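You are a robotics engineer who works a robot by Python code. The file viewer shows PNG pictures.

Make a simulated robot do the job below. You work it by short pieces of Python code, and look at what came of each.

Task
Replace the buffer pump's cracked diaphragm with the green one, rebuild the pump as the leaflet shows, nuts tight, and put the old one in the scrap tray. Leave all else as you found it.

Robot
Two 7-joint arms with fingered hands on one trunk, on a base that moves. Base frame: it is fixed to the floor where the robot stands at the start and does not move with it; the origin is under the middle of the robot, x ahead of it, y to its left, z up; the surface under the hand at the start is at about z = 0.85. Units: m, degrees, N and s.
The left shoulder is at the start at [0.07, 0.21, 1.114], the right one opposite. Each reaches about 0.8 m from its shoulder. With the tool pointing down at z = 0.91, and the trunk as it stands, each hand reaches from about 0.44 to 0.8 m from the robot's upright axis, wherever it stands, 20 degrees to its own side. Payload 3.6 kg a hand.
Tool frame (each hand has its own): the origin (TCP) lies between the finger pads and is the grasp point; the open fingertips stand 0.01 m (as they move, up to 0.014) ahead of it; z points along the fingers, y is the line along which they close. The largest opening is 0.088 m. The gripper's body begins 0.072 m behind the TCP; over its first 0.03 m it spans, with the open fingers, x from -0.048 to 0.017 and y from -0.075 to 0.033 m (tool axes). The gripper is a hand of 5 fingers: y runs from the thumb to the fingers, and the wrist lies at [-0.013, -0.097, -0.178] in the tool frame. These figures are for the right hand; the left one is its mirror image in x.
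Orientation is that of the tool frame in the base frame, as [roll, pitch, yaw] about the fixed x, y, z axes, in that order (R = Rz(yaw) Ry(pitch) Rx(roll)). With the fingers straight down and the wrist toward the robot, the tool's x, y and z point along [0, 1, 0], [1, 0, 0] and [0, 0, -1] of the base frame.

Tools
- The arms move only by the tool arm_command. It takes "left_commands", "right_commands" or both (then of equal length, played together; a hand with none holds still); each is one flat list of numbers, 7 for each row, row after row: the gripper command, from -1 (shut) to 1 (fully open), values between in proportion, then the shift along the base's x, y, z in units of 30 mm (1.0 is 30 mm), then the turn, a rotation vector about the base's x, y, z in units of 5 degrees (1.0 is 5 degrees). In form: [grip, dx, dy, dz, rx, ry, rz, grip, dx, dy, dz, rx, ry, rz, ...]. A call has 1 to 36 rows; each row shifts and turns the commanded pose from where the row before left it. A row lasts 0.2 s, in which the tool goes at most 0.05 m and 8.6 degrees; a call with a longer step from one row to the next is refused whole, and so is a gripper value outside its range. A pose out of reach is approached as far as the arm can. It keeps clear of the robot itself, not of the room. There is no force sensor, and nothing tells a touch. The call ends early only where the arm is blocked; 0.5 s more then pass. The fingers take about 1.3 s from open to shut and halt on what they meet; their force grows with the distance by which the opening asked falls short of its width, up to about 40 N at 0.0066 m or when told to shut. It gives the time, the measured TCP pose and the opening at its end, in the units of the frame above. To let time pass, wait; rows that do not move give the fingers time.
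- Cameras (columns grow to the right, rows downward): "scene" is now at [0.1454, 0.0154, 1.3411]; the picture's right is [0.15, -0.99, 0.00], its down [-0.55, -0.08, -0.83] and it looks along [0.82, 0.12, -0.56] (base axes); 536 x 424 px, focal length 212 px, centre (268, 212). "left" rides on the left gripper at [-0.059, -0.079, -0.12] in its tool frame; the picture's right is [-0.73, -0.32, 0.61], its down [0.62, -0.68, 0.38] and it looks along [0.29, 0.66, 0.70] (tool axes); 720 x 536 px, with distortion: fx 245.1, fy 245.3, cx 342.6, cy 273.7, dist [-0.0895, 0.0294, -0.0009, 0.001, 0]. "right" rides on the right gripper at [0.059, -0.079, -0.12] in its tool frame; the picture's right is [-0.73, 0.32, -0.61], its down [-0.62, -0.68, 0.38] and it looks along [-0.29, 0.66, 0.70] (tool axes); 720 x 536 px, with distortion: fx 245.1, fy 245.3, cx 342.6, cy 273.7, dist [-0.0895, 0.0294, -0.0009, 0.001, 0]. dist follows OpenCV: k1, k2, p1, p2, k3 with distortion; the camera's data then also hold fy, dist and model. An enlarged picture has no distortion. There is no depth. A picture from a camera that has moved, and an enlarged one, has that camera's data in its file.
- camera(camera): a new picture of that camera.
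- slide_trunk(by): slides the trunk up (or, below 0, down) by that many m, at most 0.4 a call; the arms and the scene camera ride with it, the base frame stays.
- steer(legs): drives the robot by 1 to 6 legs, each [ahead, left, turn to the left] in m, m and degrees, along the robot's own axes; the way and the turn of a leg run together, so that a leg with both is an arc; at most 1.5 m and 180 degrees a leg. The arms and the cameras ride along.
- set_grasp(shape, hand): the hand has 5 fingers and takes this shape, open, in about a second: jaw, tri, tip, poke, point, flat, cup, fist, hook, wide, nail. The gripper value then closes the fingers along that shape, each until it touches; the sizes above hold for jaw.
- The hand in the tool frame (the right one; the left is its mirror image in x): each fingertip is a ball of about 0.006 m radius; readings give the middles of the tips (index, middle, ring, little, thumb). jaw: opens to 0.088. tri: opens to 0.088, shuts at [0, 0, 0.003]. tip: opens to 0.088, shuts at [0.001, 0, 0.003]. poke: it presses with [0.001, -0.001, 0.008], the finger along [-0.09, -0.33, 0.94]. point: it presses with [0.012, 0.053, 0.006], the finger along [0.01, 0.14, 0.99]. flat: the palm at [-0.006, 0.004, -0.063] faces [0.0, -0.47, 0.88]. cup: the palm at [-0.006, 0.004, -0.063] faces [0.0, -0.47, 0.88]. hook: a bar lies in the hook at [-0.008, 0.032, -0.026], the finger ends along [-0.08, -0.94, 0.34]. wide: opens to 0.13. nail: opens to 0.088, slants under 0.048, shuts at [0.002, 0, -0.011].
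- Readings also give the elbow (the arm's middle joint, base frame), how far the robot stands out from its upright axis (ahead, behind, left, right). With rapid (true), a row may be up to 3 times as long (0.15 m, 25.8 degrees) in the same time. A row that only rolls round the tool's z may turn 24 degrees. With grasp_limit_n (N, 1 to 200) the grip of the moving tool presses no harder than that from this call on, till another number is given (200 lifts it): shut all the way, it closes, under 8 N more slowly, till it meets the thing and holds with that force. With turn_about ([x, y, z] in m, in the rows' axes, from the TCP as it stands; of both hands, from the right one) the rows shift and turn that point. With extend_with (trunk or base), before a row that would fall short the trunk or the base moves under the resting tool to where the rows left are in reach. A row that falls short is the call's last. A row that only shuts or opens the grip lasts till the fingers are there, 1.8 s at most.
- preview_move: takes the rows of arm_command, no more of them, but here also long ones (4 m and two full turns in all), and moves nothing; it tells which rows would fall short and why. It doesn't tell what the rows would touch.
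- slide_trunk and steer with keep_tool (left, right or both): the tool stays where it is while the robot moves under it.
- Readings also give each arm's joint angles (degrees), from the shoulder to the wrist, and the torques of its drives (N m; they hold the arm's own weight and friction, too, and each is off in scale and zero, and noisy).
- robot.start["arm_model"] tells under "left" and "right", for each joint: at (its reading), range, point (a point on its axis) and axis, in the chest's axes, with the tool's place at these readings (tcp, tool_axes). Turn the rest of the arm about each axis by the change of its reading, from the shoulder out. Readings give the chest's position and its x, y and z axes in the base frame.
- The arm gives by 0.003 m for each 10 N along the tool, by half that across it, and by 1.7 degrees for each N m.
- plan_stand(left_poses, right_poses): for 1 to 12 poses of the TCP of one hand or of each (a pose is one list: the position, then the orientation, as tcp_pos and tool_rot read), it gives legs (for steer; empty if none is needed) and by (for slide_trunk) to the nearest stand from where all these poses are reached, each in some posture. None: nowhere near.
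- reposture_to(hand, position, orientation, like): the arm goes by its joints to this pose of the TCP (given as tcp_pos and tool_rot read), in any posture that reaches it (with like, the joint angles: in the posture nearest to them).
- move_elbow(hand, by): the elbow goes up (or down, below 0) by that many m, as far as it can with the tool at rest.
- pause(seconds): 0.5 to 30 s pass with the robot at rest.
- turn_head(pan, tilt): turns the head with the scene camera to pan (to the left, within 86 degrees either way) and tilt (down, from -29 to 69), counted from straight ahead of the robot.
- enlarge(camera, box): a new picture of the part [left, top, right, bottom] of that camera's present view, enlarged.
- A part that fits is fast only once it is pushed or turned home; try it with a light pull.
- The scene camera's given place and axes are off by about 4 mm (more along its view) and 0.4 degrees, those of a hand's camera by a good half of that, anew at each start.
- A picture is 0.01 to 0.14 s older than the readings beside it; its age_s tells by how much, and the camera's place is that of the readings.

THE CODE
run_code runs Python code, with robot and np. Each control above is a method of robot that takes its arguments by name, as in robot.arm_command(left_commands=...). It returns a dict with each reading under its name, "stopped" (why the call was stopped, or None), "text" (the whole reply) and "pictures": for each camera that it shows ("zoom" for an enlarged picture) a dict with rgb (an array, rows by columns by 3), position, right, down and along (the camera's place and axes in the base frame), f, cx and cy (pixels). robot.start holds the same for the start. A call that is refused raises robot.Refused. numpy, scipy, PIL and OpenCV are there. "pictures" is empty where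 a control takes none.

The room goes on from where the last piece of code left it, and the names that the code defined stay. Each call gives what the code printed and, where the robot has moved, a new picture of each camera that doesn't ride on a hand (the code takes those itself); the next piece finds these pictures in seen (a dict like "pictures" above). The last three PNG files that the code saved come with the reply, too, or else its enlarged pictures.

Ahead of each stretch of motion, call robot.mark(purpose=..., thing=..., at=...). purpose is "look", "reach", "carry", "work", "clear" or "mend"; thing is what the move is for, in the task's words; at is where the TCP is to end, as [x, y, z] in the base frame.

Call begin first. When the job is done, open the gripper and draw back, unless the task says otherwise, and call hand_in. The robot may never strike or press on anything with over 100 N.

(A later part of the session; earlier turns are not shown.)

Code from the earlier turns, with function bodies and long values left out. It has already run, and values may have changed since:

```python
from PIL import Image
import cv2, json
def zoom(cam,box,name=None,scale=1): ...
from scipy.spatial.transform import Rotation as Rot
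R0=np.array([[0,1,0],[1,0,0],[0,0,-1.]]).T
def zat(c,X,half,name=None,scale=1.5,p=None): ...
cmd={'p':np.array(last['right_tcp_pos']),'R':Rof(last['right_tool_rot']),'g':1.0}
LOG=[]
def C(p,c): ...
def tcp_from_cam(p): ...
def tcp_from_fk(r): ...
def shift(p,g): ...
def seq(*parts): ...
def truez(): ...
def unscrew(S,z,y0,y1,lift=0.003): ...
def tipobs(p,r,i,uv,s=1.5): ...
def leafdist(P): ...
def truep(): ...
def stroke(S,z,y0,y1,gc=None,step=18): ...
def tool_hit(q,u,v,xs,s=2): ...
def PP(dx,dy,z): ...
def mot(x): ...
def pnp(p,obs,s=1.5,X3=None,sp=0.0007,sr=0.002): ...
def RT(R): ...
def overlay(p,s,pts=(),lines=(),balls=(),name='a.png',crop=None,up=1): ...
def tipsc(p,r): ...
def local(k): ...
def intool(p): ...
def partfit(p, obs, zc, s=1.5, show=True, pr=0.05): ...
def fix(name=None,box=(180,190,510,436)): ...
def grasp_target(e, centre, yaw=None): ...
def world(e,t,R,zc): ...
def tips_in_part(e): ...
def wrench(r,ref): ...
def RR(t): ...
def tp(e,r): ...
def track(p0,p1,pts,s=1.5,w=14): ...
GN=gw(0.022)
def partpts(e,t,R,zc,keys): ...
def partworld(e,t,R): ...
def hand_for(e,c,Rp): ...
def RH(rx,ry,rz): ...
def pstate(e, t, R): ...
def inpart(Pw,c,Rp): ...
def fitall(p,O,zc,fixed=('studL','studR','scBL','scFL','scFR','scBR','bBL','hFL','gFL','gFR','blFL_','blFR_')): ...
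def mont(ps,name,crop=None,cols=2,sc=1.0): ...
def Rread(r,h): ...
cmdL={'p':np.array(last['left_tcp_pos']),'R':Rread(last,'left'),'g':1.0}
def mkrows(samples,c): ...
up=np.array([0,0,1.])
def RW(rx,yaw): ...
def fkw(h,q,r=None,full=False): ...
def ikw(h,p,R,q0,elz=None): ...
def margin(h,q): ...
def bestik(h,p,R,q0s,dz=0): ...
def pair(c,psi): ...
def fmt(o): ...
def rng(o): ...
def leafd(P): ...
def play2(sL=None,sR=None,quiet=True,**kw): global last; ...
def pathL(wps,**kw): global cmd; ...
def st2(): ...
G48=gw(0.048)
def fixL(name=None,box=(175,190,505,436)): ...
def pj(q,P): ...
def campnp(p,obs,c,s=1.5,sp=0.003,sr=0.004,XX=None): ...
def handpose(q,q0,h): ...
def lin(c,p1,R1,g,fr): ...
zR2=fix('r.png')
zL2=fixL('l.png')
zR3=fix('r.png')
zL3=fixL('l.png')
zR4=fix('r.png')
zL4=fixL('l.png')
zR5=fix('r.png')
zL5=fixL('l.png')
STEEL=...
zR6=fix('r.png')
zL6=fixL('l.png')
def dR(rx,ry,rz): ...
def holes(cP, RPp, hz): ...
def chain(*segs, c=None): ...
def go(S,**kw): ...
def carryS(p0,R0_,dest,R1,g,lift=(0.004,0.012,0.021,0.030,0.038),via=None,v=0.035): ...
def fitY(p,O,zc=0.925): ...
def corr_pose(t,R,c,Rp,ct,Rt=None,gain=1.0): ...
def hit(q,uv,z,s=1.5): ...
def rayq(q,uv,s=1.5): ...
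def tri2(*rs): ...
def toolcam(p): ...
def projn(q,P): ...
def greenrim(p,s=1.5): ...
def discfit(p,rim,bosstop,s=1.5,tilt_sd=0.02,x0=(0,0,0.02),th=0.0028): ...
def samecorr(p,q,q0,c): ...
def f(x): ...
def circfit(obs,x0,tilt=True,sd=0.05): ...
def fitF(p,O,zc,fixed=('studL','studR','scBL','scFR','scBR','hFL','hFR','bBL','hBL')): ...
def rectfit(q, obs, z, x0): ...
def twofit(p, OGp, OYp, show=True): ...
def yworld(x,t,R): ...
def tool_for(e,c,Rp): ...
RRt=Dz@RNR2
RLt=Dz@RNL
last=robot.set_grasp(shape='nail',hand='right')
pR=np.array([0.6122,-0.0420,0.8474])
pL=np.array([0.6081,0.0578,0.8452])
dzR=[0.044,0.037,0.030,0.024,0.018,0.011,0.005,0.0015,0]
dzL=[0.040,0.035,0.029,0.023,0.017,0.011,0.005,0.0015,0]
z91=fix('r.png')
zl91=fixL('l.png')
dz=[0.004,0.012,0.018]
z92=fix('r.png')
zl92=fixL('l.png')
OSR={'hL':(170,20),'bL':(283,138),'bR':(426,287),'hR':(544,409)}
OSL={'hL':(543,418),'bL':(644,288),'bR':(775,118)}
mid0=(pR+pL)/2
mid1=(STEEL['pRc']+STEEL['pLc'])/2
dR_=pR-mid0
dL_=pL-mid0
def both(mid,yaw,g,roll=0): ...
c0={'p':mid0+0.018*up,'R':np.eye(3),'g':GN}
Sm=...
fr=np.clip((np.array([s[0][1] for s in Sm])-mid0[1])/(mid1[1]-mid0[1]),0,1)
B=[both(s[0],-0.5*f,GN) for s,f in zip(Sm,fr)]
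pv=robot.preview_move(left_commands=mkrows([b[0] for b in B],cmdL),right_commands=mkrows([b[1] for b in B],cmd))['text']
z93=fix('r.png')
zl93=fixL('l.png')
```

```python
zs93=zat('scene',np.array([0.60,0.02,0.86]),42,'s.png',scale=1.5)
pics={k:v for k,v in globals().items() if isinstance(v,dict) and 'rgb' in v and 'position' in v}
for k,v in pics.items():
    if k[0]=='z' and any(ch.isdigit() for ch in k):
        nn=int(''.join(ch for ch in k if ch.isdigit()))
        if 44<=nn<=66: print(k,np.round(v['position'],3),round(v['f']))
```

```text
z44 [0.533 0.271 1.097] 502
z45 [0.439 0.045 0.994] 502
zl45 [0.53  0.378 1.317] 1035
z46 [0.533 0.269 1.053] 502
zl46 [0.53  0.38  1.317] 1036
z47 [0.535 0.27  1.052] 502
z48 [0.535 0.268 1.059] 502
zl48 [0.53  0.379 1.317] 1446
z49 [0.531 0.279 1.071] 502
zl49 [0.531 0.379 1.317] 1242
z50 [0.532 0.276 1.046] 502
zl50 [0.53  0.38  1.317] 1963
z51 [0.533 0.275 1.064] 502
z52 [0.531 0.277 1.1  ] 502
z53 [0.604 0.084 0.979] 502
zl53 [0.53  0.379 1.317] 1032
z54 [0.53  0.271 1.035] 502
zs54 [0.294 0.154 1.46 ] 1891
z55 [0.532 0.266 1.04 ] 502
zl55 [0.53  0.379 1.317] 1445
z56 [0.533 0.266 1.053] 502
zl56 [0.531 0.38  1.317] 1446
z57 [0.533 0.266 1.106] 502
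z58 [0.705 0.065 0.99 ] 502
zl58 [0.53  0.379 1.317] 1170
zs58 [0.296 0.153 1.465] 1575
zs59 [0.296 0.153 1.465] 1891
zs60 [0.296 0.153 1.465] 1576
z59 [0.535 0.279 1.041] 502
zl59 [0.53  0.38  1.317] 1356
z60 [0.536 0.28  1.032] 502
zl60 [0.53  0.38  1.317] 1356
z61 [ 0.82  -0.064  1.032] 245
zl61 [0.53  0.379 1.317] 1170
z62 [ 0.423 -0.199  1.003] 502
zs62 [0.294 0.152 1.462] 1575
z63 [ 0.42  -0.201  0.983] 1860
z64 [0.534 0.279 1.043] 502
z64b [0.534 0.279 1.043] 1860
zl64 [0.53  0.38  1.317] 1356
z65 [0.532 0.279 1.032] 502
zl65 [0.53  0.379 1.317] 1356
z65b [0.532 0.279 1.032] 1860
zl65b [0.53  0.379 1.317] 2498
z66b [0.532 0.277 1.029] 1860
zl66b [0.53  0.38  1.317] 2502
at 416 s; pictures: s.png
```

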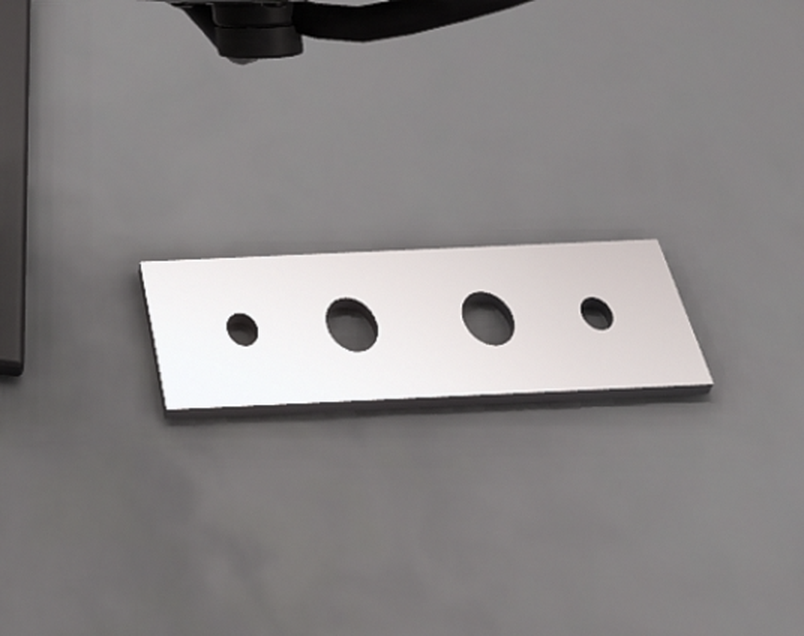

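```python
q=C(zs93,'scene')
xs,rs=rectfit(q,[((0.0199,0.0775,0),(141,262)),((0.0199,-0.0775,0),(658,239)),((-0.0199,-0.0775,0),(713,383)),((-0.0199,0.0775,0),(166,409)),((0,0.0518,0),(242,329)),((0,-0.0518,0),(597,313))],0.852+0.0057,[0.61,0.01,0])
print(xs,rs)
for k,v in pics.items():
    if k[0]=='z' and any(ch.isdigit() for ch in k):
        nn=int(''.join(ch for ch in k if ch.isdigit()))
        if 30<=nn<=44: print(k,np.round(v['position'],3),round(v['f']))
```

```text
[ 0.5978  0.0078 10.2526] 0.5312687470509598
z30 [0.535 0.267 1.116] 502
z31 [0.534 0.276 1.133] 502
z32 [0.562 0.296 1.101] 502
z33 [0.562 0.296 1.101] 502
z34 [0.521 0.275 1.086] 502
z35 [0.521 0.275 1.086] 502
z36 [0.531 0.277 1.087] 502
z37 [0.532 0.273 1.086] 502
z38 [0.53  0.274 1.086] 502
z40 [0.535 0.27  1.13 ] 502
zl40 [0.53  0.38  1.317] 924
z41 [0.536 0.272 1.075] 502
z42 [0.535 0.273 1.075] 502
z43 [0.534 0.27  1.08 ] 502
zl43 [0.53  0.38  1.317] 1752
z44 [0.533 0.271 1.097] 502
at 416 s; pictures: none, as the robot has not moved
```

```python
for k,v in pics.items():
    P=np.array(v['position'])
    if round(v['f']) in(502,501,503) and (np.linalg.norm(P[:2]-np.array(z93['position'])[:2])<0.012 or np.linalg.norm(P[:2]-np.array(zl93['position'])[:2])<0.012 or np.linalg.norm(P[:2]-np.array(z92['position'])[:2])<0.012 or np.linalg.norm(P[:2]-np.array(zl92['position'])[:2])<0.012):
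        print(k,np.round(P,4))
print([k for k in pics if not any(ch.isdigit() for ch in k)])
print([k for k in pics][-110:])
```

```text
p [0.5166 0.0217 1.0097]
q [0.5185 0.0204 1.0084]
q0 [0.5252 0.2382 1.0945]
zR1 [0.5226 0.175  1.0975]
zL1 [0.5233 0.2395 1.0958]
qR [0.5241 0.1755 1.0955]
qR0_ [0.5248 0.1752 1.0952]
qL [0.5236 0.2398 1.0957]
qL0_ [0.5252 0.2382 1.0945]
zR2 [0.5298 0.1794 1.0797]
zL2 [0.5226 0.2342 1.0749]
zR3 [0.5303 0.1798 1.0887]
zL3 [0.5222 0.2347 1.0824]
zR4 [0.5317 0.1803 1.1143]
zL4 [0.5222 0.2341 1.1116]
zR5 [ 0.5242 -0.0331  0.9767]
zL5 [0.5157 0.0199 0.9698]
zR6 [ 0.5244 -0.0323  0.9758]
zL6 [0.515  0.02   0.9682]
z90 [ 0.5241 -0.0347  1.0235]
zl90 [0.5166 0.0217 1.0097]
z91 [ 0.524  -0.0319  0.9748]
zl91 [0.5148 0.0207 0.9692]
z92 [ 0.5243 -0.0318  0.9904]
zl92 [0.5167 0.0189 0.986 ]
z93 [0.5322 0.1784 1.1117]
zl93 [0.5237 0.2347 1.104 ]
['zt', 'p', 'q', 'za', 'p_', '_', 'zc', 'zd', 'ze', 'zf', 'zg', 'zh', 'zi', 'zj', 'zk', 'zm', 'zn', 'zo', 'zp', 'zq', 'zu', 'zv', 'zw', 'zl', 'ql', 'pa', 'za_', 'zb_', 'q_', 'Q', 'qR', 'qL', 'z_', 'qs', 'qg', 'qt', 'zt_', 'tq', 'qr', 'zz', 'qrb', 'qlb', 'sc']
['zl45', 'z46', 'zl46', 'q2', 'z47', 'z48', 'zl48', 'z49', 'zl49', 'za1', 'za2', 'za3', 'z50', 'zl50', 'z51', 'z52', 'z53', 'zl53', 'z54', 'zs54', 'z55', 'zl55', 'z56', 'zl56', 'z57', 'z58', 'zl58', 'zs58', 'zs59', 'zs60', 'qs', 'qg', 'qt', 'z59', 'zl59', 'z60', 'zl60', 'z61', 'zl61', 'zt_', 'z62', 'zs62', 'tq', 'qr', 'zz', 'z63', 'z64', 'z64b', 'zl64', 'qr0', 'qrb', 'ql0', 'z65', 'zl65', 'z65b', 'zl65b', 'qlb', 'z66b', 'zl66b', 'z67', 'zl67', 'zs67', 'z68', 'zl68', 'zs68', 'z69', 'zl69', 'z70', 'zl70', 'z71', 'zl71', 'zs71', 'z72', 'z73', 'z74', 'z75', 'z76', 'z77', 'z78', 'z79', 'z80', 'zl80', 'z81', 'zl81', 'z82', 'zl82', 'z83', 'zl83', 'sc', 'zs84',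 'z85', 'zl85', 'zs85', 'z86', 'z87', 'zl87', 'z88', 'zl88', 'z89', 'zl89', 'z90', 'zl90', 'zs90', 'z91', 'zl91', 'z92', 'zl92', 'z93', 'zl93', 'zs93']
at 416 s; pictures: none, as the robot has not moved
```

```python
def crop(p,b,s=2.0): return cv2.resize(np.asarray(p['rgb'])[b[1]:b[3],b[0]:b[2]],None,fx=s,fy=s,interpolation=cv2.INTER_CUBIC)
bR=(250,150,450,400); bL=(300,150,500,400)
Image.fromarray(np.vstack([np.hstack([crop(p,bR,1.8) for p in(zR2,zR3,zR4,zR5)]),np.hstack([crop(p,bR,1.8) for p in(z91,z92,z92,zR6)])])).save('a.png')
Image.fromarray(np.vstack([np.hstack([crop(p,bL,1.8) for p in(zL2,zL3,zL4,zL5)]),np.hstack([crop(p,bL,1.8) for p in(zl91,zl92,zl92,zL6)])])).save('b.png')
import collections
for r in LOG:
    if 243<r['time']<257 or r['time']>408:
        print(r['time'],r['left_joint torques'],r['right_joint torques'],r['chest position'])
```

```text
243.5 [10.74, -1.07, 5.59, -1.27, -0.62, -0.23, 0.03] [12.73, 0.13, 4.96, -0.52, -0.38, 0.0, -0.07] [0.1534, 0.1393, 1.2335]
246.4 [8.74, -2.05, 3.75, -0.53, -0.14, -0.13, -0.04] [12.62, 0.26, 3.82, -0.46, -0.3, 0.21, -0.18] [0.152, 0.1404, 1.2332]
247.6 [11.76, -1.02, 5.39, -0.76, -0.5, -0.42, -0.13] [14.0, 1.03, 4.91, -0.39, -0.54, 0.22, -0.1] [0.1523, 0.1396, 1.2344]
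249.1 [10.61, -2.56, 5.44, -0.9, -0.49, -0.02, -0.08] [13.27, -0.08, 5.36, -1.3, -0.7, -0.14, -0.14] [0.1522, 0.1396, 1.2344]
253.6 [11.67, -1.89, 4.88, -0.37, -0.33, -0.27, -0.22] [10.75, 2.22, 5.12, 1.11, -0.41, -0.04, -0.2] [0.1521, 0.1374, 1.2345]
256.0 [11.19, -0.99, 3.96, -0.19, -0.23, -0.25, 0.02] [8.22, 1.95, 2.86, 1.42, -0.15, 0.01, -0.12] [0.1518, 0.1378, 1.2345]
408.9 [11.43, -1.42, 4.67, -0.71, -0.32, -0.25, -0.04] [8.82, 0.91, 2.77, 1.01, -0.07, -0.13, -0.13] [0.1515, 0.1381, 1.2389]
410.4 [12.35, -1.92, 4.9, -0.45, -0.51, -0.26, -0.04] [10.05, 1.65, 3.87, 1.8, -0.23, -0.24, -0.18] [0.1517, 0.1381, 1.2387]
411.5 [14.06, -1.87, 6.79, -0.33, -0.9, 0.06, -0.03] [10.72, 0.4, 5.09, 3.2, -0.13, -0.89, -0.12] [0.1528, 0.1367, 1.2382]
416.3 [10.65, -2.08, 5.54, -0.95, -0.58, -0.32, 0.04] [13.09, 0.58, 5.59, 0.42, -0.42, -0.12, -0.07] [0.1533, 0.1401, 1.2352]
at 416 s; pictures: a.png, b.png
```

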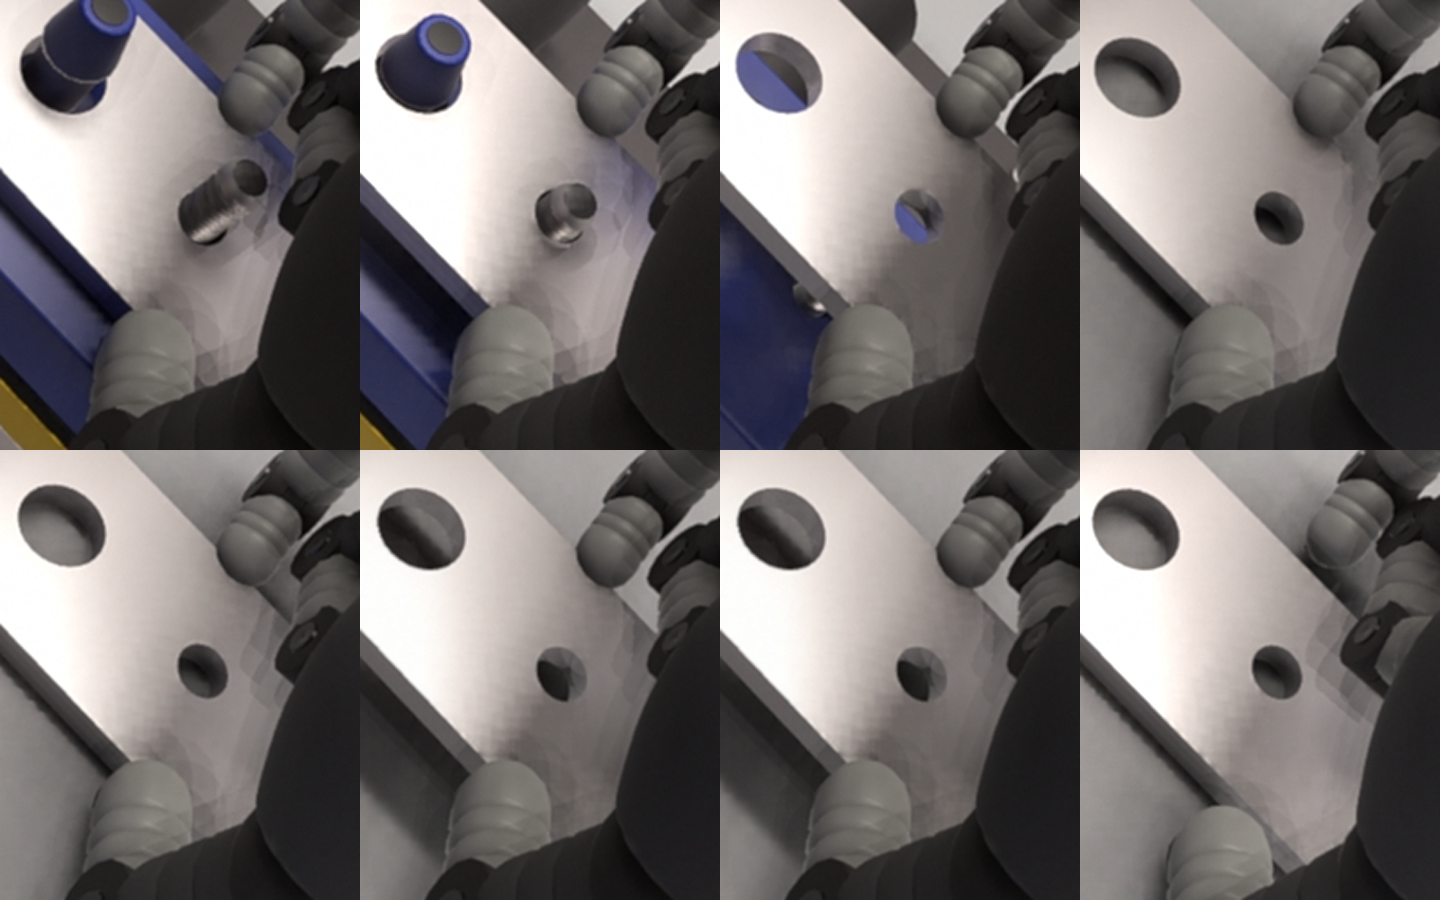

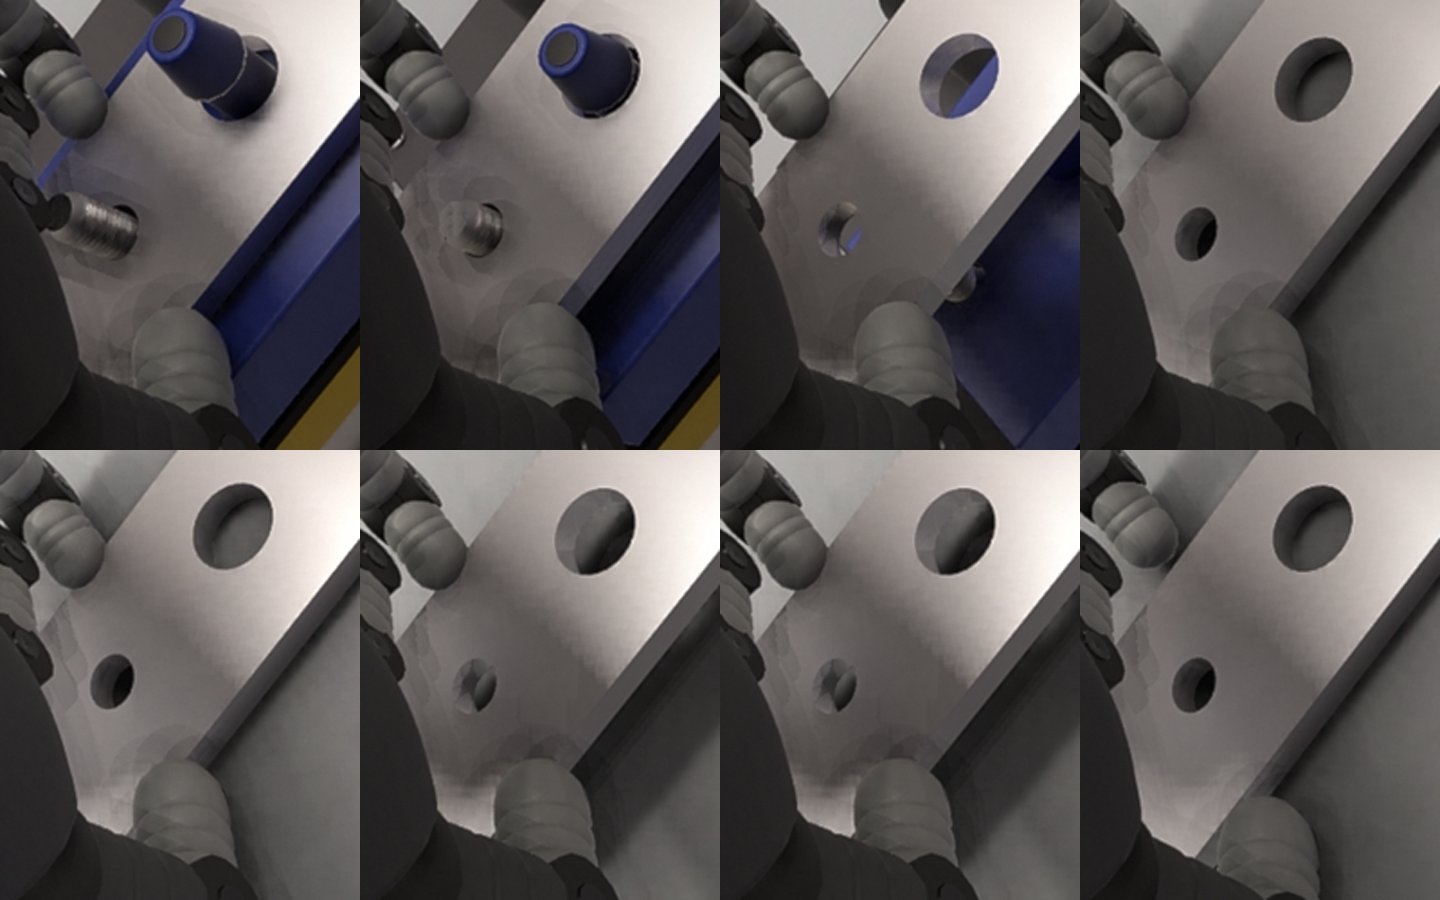

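```python
zoom('right',[165,160,305,235],'a.png',1.5); zoom('left',[370,150,510,215],'b.png',1.5); zoom('scene',[215,255,325,335],'c.png',2)
prev=None
for r in LOG:
    if prev is not None and 'robot x, y, heading' in r and (np.linalg.norm(np.array(r['robot x, y, heading'][:2])-prev['robot x, y, heading'][:2])>0.01 or abs(r['chest position'][2]-prev['chest position'][2])>0.02):
        print(prev['time'],r['time'],prev['robot x, y, heading'],r['robot x, y, heading'],prev['chest position'],r['chest position'])
    prev=r
print(LOG[0]['time'],LOG[0]['robot x, y, heading'],LOG[0]['chest position'],robot.start['time'] if 'time' in robot.start else None, robot.start.get('chest position'))
L={r['time']:r for r in LOG}
for a,b in((411.5,410.4),(411.5,403.4),(247.6,243.5),(249.1,243.5)):
    if a in L and b in L: print(a,b,np.round(wrench(L[a],L[b]),2))
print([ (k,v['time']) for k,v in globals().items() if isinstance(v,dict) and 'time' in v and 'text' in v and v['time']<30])
```

```text
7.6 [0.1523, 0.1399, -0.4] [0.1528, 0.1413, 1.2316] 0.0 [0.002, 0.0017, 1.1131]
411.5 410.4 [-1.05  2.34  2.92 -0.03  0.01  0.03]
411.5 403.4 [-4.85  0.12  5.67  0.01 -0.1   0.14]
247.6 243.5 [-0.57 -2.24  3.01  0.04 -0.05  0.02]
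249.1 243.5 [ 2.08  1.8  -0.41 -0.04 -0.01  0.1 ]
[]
at 416 s; pictures: a.png, b.png, c.png
```

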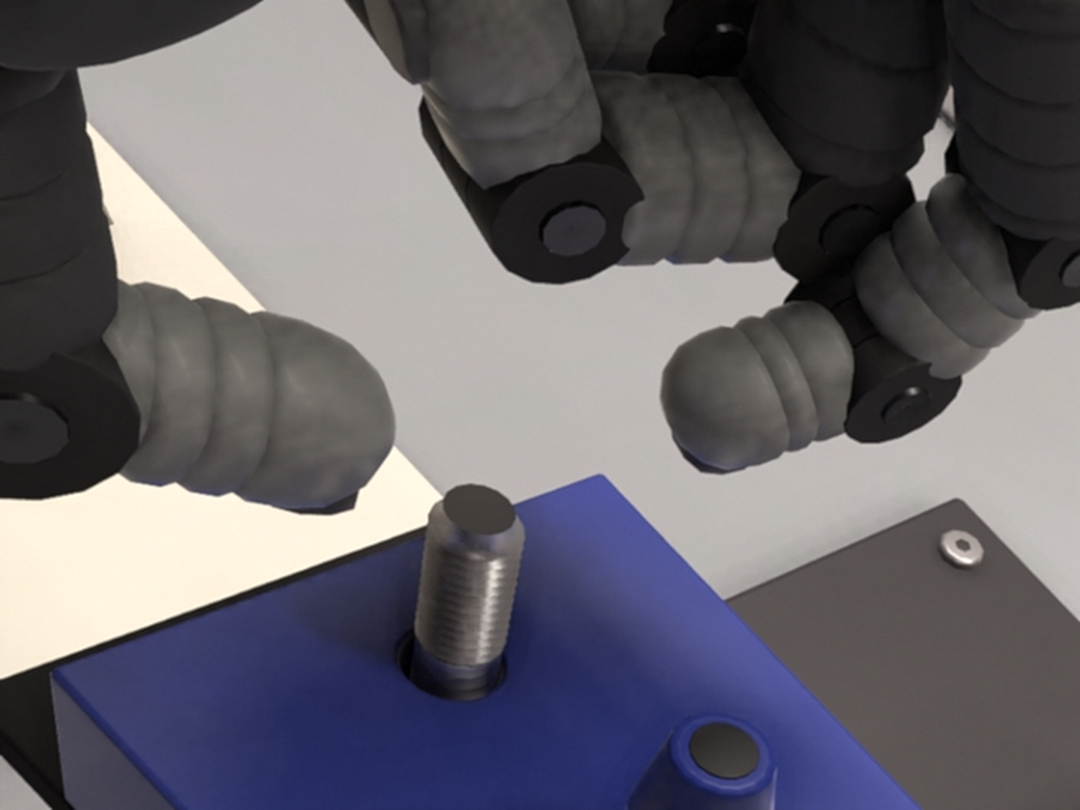

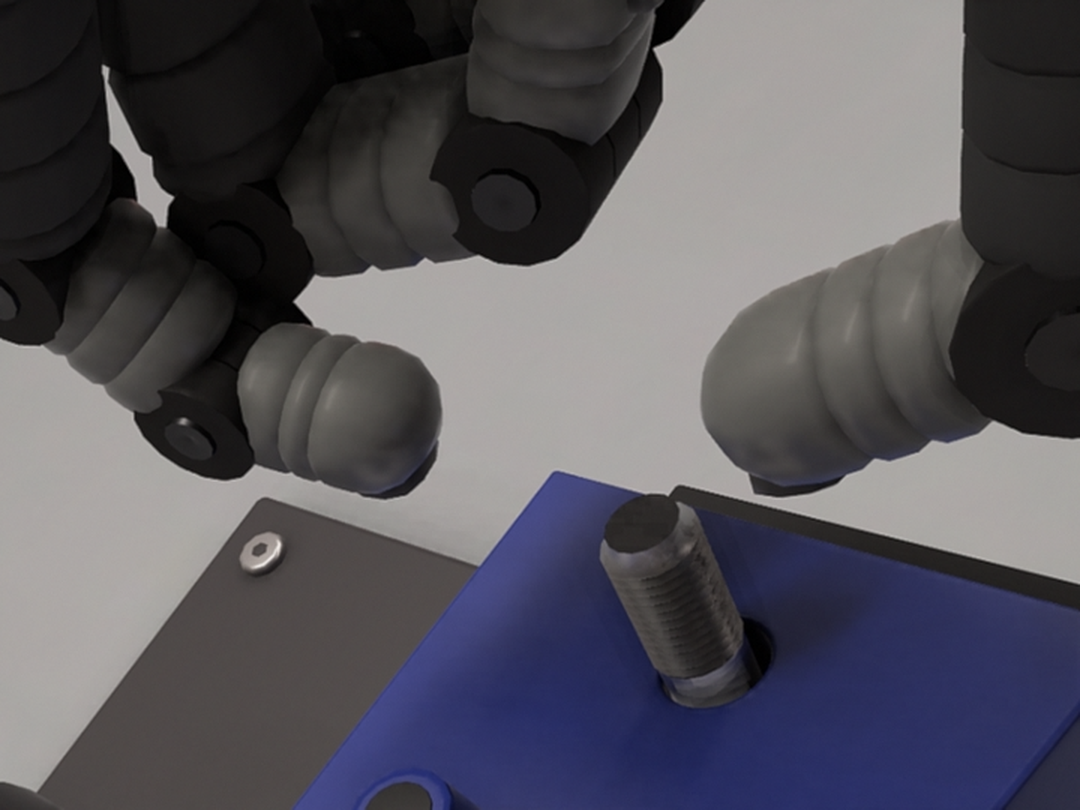

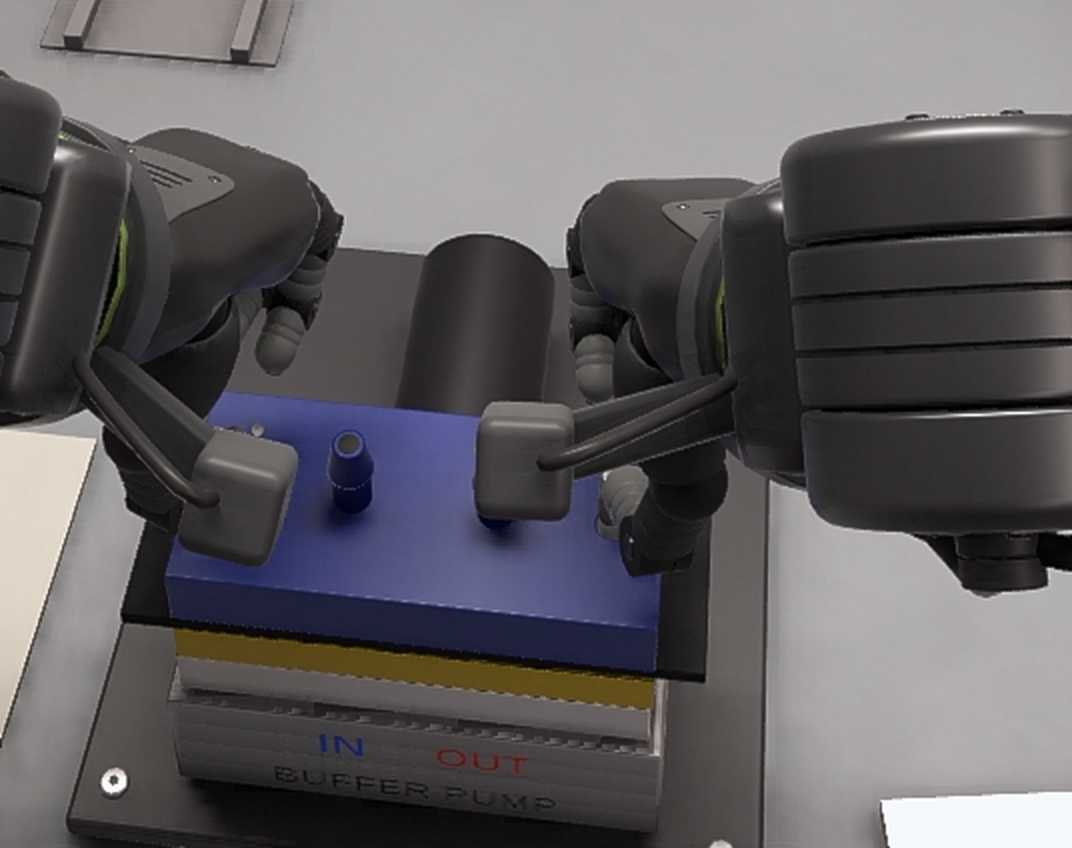

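```python
print(last['left_elbow'],last['right_elbow'],last['trunk travel left (down, up)'])
SC=np.array([0.5985,0.0060]); SYaw=10.25
def form(c,yaw,zs,g,half=0.059,lean=3,sk=17,pressR=0.0,pressL=0.0,roll=0):
    D=Rot.from_euler('z',yaw,degrees=True).as_matrix()@Rot.from_euler('x',roll,degrees=True).as_matrix()
    RR_=D@(Rot.from_euler('z',sk,degrees=True)*Rot.from_euler('x',lean,degrees=True)).as_matrix()@R0
    RL_=D@Rot.from_euler('z',-sk,degrees=True).as_matrix()@R0
    c=np.r_[c,zs]
    # the pinch point (0.011 behind the TCP) lies on the plate's middle line
    pr=c+D@np.array([0,-half,0.0072-pressR])+0.011*RR_[:,2]; pl=c+D@np.array([0,half,0.0052-pressL])+0.011*RL_[:,2]
    return (pl,RL_,g),(pr,RR_,g)
print(form([0.6098,0.0072],1.88,0.851,0,half=0.051,lean=10)[0][0],form([0.6098,0.0072],1.88,0.851,0,half=0.051,lean=10)[1][0],pL,pR)
def preview2(B):
    return robot.preview_move(left_commands=mkrows([b[0] for b in B],cmdL),right_commands=mkrows([b[1] for b in B],cmd))['text']
for half,lean in((0.059,3),(0.061,0),(0.059,6),(0.051,10)):
    B=[form([0.6168,0.2209],1.33,0.999,G48,half,lean)]+[form([0.6168-0.018*f,0.2209-0.2*f],1.33+8.9*f,0.999,G48,half,lean) for f in np.linspace(0.15,1,7)]+[form(SC,SYaw,z,G48,half,lean) for z in(0.97,0.94,0.91,0.88,0.851)]+[form([0.607,0.006],6,0.851,G48,half,lean),form([0.6168,0.006],1.33,0.851,G48,half,lean)]+[form([0.6168,y],1.33,0.851,G48,half,lean) for y in np.linspace(0.04,0.2209,6)]+[form([0.6168,0.2209],1.33,0.815,G48,half,lean)]
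    print(half,lean,preview2(B)[:420])
```

```text
[0.4392, 0.5651, 1.2725] [0.5076, -0.1808, 1.2366] [-0.771, 0.169]
[0.6081 0.0582 0.8452] [ 0.6109 -0.042   0.8474] [0.6081 0.0578 0.8452] [ 0.6122 -0.042   0.8474]
0.059 3 every row is in reach
left fingertips at the last pose, as now bent (base frame): [[0.632, 0.273, 0.819], [0.615, 0.287, 0.848], [0.616, 0.302, 0.855], [0.617, 0.311, 0.86], [0.599, 0.283, 0.819]]
right fingertips at the last pose, as now bent (base frame): [[0.633, 0.169, 0.819], [0.617, 0.151, 0.848], [0.619, 0.138, 0.853], [0.621, 0.129, 0.859], [0.601, 0.158, 0.82]]
0.061 0 every row is in reach
left fingertips at the last pose, as now bent (base frame): [[0.631, 0.275, 0.819], [0.615, 0.289, 0.848], [0.615, 0.304, 0.855], [0.617, 0.312, 0.86], [0.599, 0.285, 0.819]]
right fingertips at the last pose, as now bent (base frame): [[0.634, 0.167, 0.819], [0.617, 0.151, 0.849], [0.619, 0.138, 0.855], [0.621, 0.129, 0.861], [0.601, 0.156, 0.82]]
0.059 6 every row is in reach
left fingertips at the last pose, as now bent (base frame): [[0.632, 0.273, 0.819], [0.615, 0.287, 0.848], [0.616, 0.302, 0.855], [0.617, 0.311, 0.86], [0.599, 0.283, 0.819]]
right fingertips at the last pose, as now bent (base frame): [[0.633, 0.169, 0.819], [0.618, 0.15, 0.848], [0.62, 0.136, 0.852], [0.622, 0.127, 0.857], [0.601, 0.158, 0.82]]
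0.051 10 every row is in reach
left fingertips at the last pose, as now bent (base frame): [[0.631, 0.265, 0.819], [0.615, 0.279, 0.848], [0.615, 0.294, 0.855], [0.617, 0.303, 0.86], [0.599, 0.275, 0.819]]
right fingertips at the last pose, as now bent (base frame): [[0.633, 0.177, 0.819], [0.618, 0.156, 0.847], [0.62, 0.142, 0.85], [0.623, 0.133, 0.855], [0.601, 0.166, 0.82]]
at 416 s; pictures: scene
```

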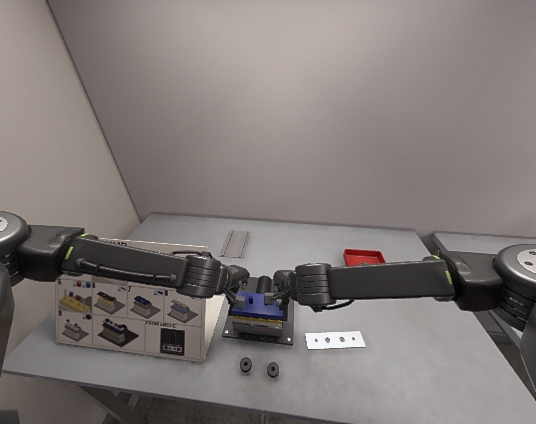

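```python
HALF=0.061
def F(c,yaw,zs,g,**k): return form(c,yaw,zs,g,half=HALF,lean=0,pressR=0.0005+k.pop('pr',0),pressL=k.pop('pl',0),**k)
wp=[F([0.6155,0.205],2,1.006,G48),F([0.600,0.022],SYaw,1.000,G48),F(SC,SYaw,0.93,G48),F(SC,SYaw,0.866,G48)]
# one timing for both hands
Sm=chain(([(np.array([0.6155,0.205,1.006]),np.eye(3),G48),(np.array([0.600,0.016,1.000]),np.eye(3),G48),(np.r_[SC,0.93],np.eye(3),G48),(np.r_[SC,0.866],np.eye(3),G48)],dict(v=0.03,rnd=0.035,ramp=2.5)),c={'p':np.array([0.6168,0.2209,0.9883]),'R':np.eye(3),'g':G48})
B=[]
for i,s in enumerate(Sm):
    f=np.clip((0.2209-s[0][1])/(0.2209-0.016),0,1); h=min(1,(i+1)/5)
    B.append(form(s[0][:2],1.33+(SYaw-1.33)*f,s[0][2],G48,half=0.051+0.010*h,lean=10*(1-h),pressR=0.0005))
for b in B: print(np.round(b[0][0],3),np.round(b[1][0],3))
pv=preview2(B); assert 'every row' in pv,pv
robot.mark(purpose='mend',thing='steel clamp plate',at=[0.609,-0.054,0.862])
play2(sL=[b[0] for b in B],sR=[b[1] for b in B])
z94=fix('r.png'); zl94=fixL('l.png'); st2()
```

```text
[0.615 0.27  0.987] [0.617 0.166 0.988]
[0.614 0.26  0.997] [0.617 0.152 0.999]
[0.61  0.236 0.999] [0.616 0.123 1.001]
[0.607 0.21  0.999] [0.615 0.093 1.   ]
[0.603 0.185 0.998] [0.615 0.063 0.999]
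[0.599 0.157 0.997] [0.614 0.036 0.998]
[0.596 0.129 0.996] [0.613 0.009 0.997]
[0.592 0.102 0.994] [ 0.612 -0.018  0.996]
[0.59  0.082 0.985] [ 0.611 -0.038  0.986]
[0.589 0.072 0.965] [ 0.61  -0.048  0.966]
[0.588 0.068 0.937] [ 0.61  -0.052  0.939]
[0.588 0.066 0.91 ] [ 0.609 -0.054  0.911]
[0.588 0.066 0.882] [ 0.609 -0.054  0.884]
[0.588 0.066 0.866] [ 0.609 -0.054  0.867]
[0.588 0.066 0.86 ] [ 0.609 -0.054  0.862]
left 420.6 [0.5877, 0.0646, 0.858] -cmd [ 0.1 -1.4 -2.2] rot [ 0.   0.  -0.3] w 0.048 [[-0.6, 30.1, -9.9], [0.6, -30.3, -10.9]] [86.0, 1.9, -123.6, 101.7, 38.0, -69.6, 116.1]
right 420.6 [0.6087, -0.0547, 0.8586] -cmd [-0.7 -0.7 -3.1] rot [0.1 0.  0. ] w 0.0487 [[0.3, 30.4, -10.1], [-0.2, -31.5, -10.4]] [81.9, 58.2, -119.6, 115.9, -151.3, 35.3, -115.3]
at 421 s; pictures: scene, r.png, l.png
```

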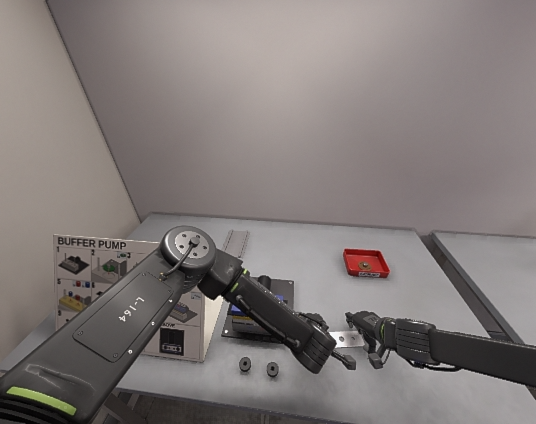

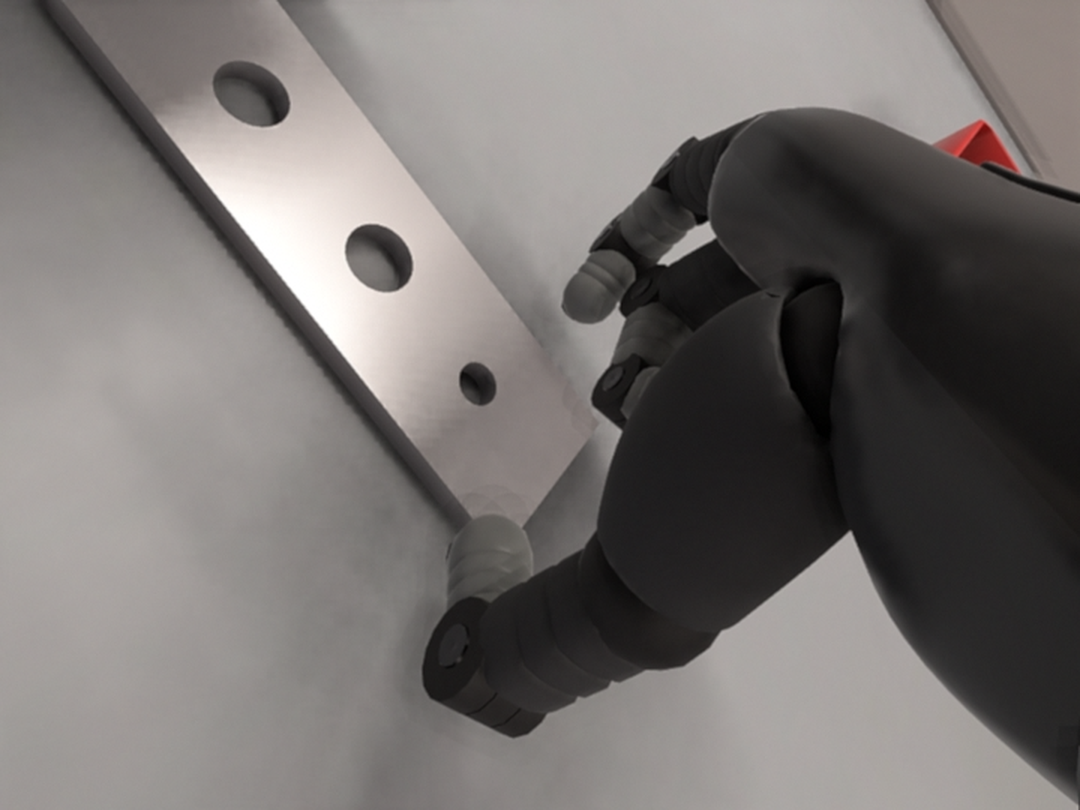

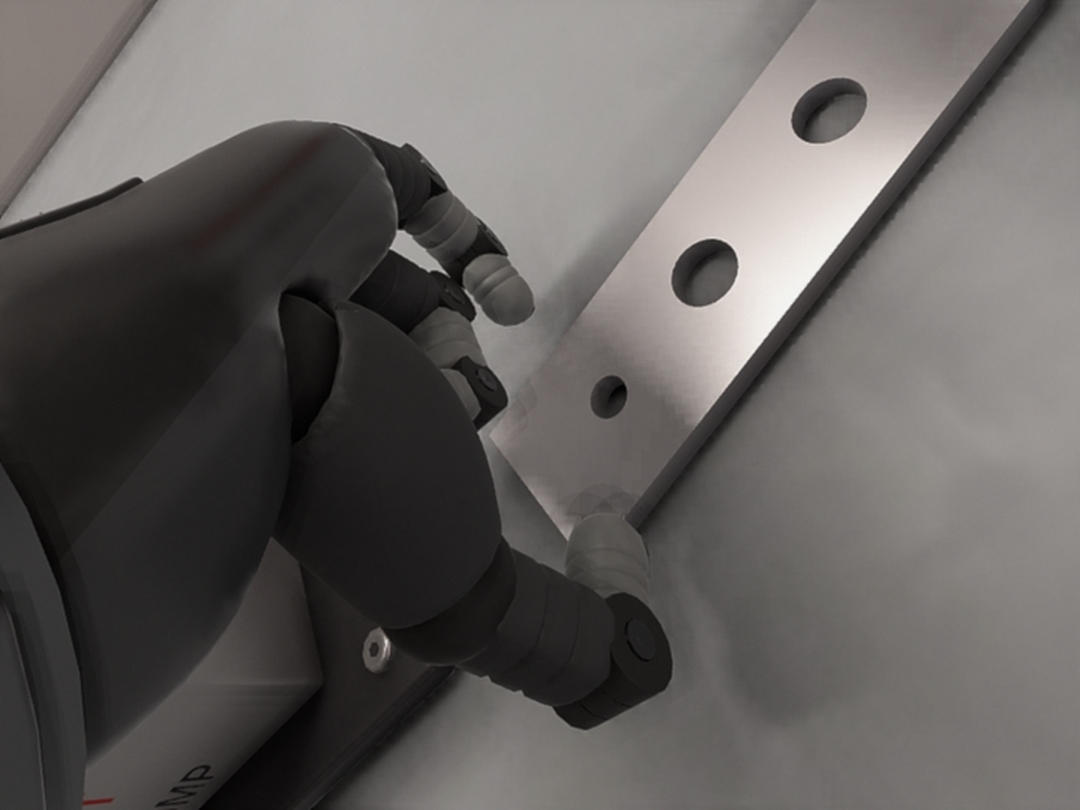

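```python
def tcpcam(p,c):
    # TCP pose that belongs to a picture, from the nominal mount
    rt={'right':([0.059,-0.079,-0.12],),'left':([-0.059,-0.079,-0.12],)}
    return None
obsR=[((0,0.0198,0),(251,94)),((0,-0.0198,0),(379,258)),((0,-0.0518,0),(477,384)),((0.0199,-0.0775,0),(597,423))]
obsL=[((0,0.0518,0),(609,396)),((0,0.0198,0),(705,272)),((0,-0.0198,0),(829,110)),((0.0199,0.0775,0),(490,436))]
res={}
for nm,p,c,obs in(('R',z94,'right',obsR),('L',zl94,'left',obsL)):
    q=C(p,c)
    best=min(((rectfit(q,obs,z,[0.6,0.01,10]),z) for z in np.arange(0.852,0.862,0.00025)),key=lambda a:a[0][1]); res[c]=best
    x=best[0][0]; Rp=Rot.from_euler('z',x[2],degrees=True).as_matrix()
    t=np.array(last[c+'_tcp_pos']); R=Rread(last,c)
    tips=t+np.array(last[c+'_fingertips'])[[0,4]]@R.T
    print(nm,best,'tips in plate frame',inpart(tips,np.array([x[0],x[1],best[1]]),Rp).tolist())
print(tcp_from_cam(z94)[0],last['right_tcp_pos'])
```

```text
R ((array([ 0.5988,  0.0063, 10.36  ]), np.float64(0.5324947463232746)), np.float64(0.8559999999999995)) tips in plate frame [[27.8, -52.6, 12.7], [-31.2, -71.2, 13.0]]
L ((array([ 0.598 ,  0.0043, 10.3778]), np.float64(0.5092839077024105)), np.float64(0.8549999999999996)) tips in plate frame [[29.3, 51.6, 12.9], [-28.0, 70.8, 13.9]]
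[ 0.6087 -0.0546  0.8595] [0.6087, -0.0547, 0.8586]
at 421 s; pictures: none, as the robot has not moved
```

```python
aL=cmdL['p']+np.array([-0.0005,-0.0006,0]); aR=cmd['p']+np.array([0.0012,0.0014,0]); RLa=cmdL['R'].copy(); RRa=cmd['R'].copy()
robot.mark(purpose='mend',thing='steel clamp plate',at=[0.610,-0.053,0.846])
dz=[0.003,0.008,0.0125,0.0147]
play2(sL=[(aL-d*up,RLa,G48) for d in dz],sR=[(aR-d*up,RRa,G48) for d in dz]); st2()
play2(sL=[(cmdL['p'].copy(),RLa,GN)],sR=[(cmd['p'].copy(),RRa,GN)],grasp_limit_n=25)
z95=fix('r.png'); zl95=fixL('l.png'); st2()
zoom('right',[150,120,290,215],'a.png',1.5)
```

```text
left 421.9 [0.5851, 0.0652, 0.8465] -cmd [-2.  -0.2  1. ] rot [ 0.   0.  -0.3] w 0.048 [[0.0, 30.6, -11.0], [1.3, -29.7, -11.7]] [84.1, 1.5, -124.2, 100.2, 36.6, -69.2, 116.4]
right 421.9 [0.6102, -0.052, 0.8452] -cmd [-0.4  0.6 -1.8] rot [-0.   0.   0.1] w 0.0481 [[0.3, 30.4, -10.1], [-0.9, -31.5, -10.4]] [79.6, 56.7, -119.0, 113.5, -153.0, 34.5, -114.2]
left 422.8 [0.586, 0.0662, 0.8459] -cmd [-1.1  0.8  0.4] rot [ 0.1 -0.1 -0.1] w 0.0392 [[-1.3, 25.4, -11.0], [-0.9, -26.0, -11.7]] [84.1, 1.5, -124.2, 100.2, 36.6, -69.3, 116.5]
right 422.8 [0.6111, -0.0535, 0.8449] -cmd [ 0.5 -0.9 -2.1] rot [ 0.1 -0.  -0.2] w 0.0379 [[1.2, 24.1, -10.5], [1.2, -25.5, -10.8]] [79.4, 56.8, -118.9, 113.6, -153.3, 34.5, -113.9]
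at 423 s; pictures: scene, r.png, l.png, a.png
```

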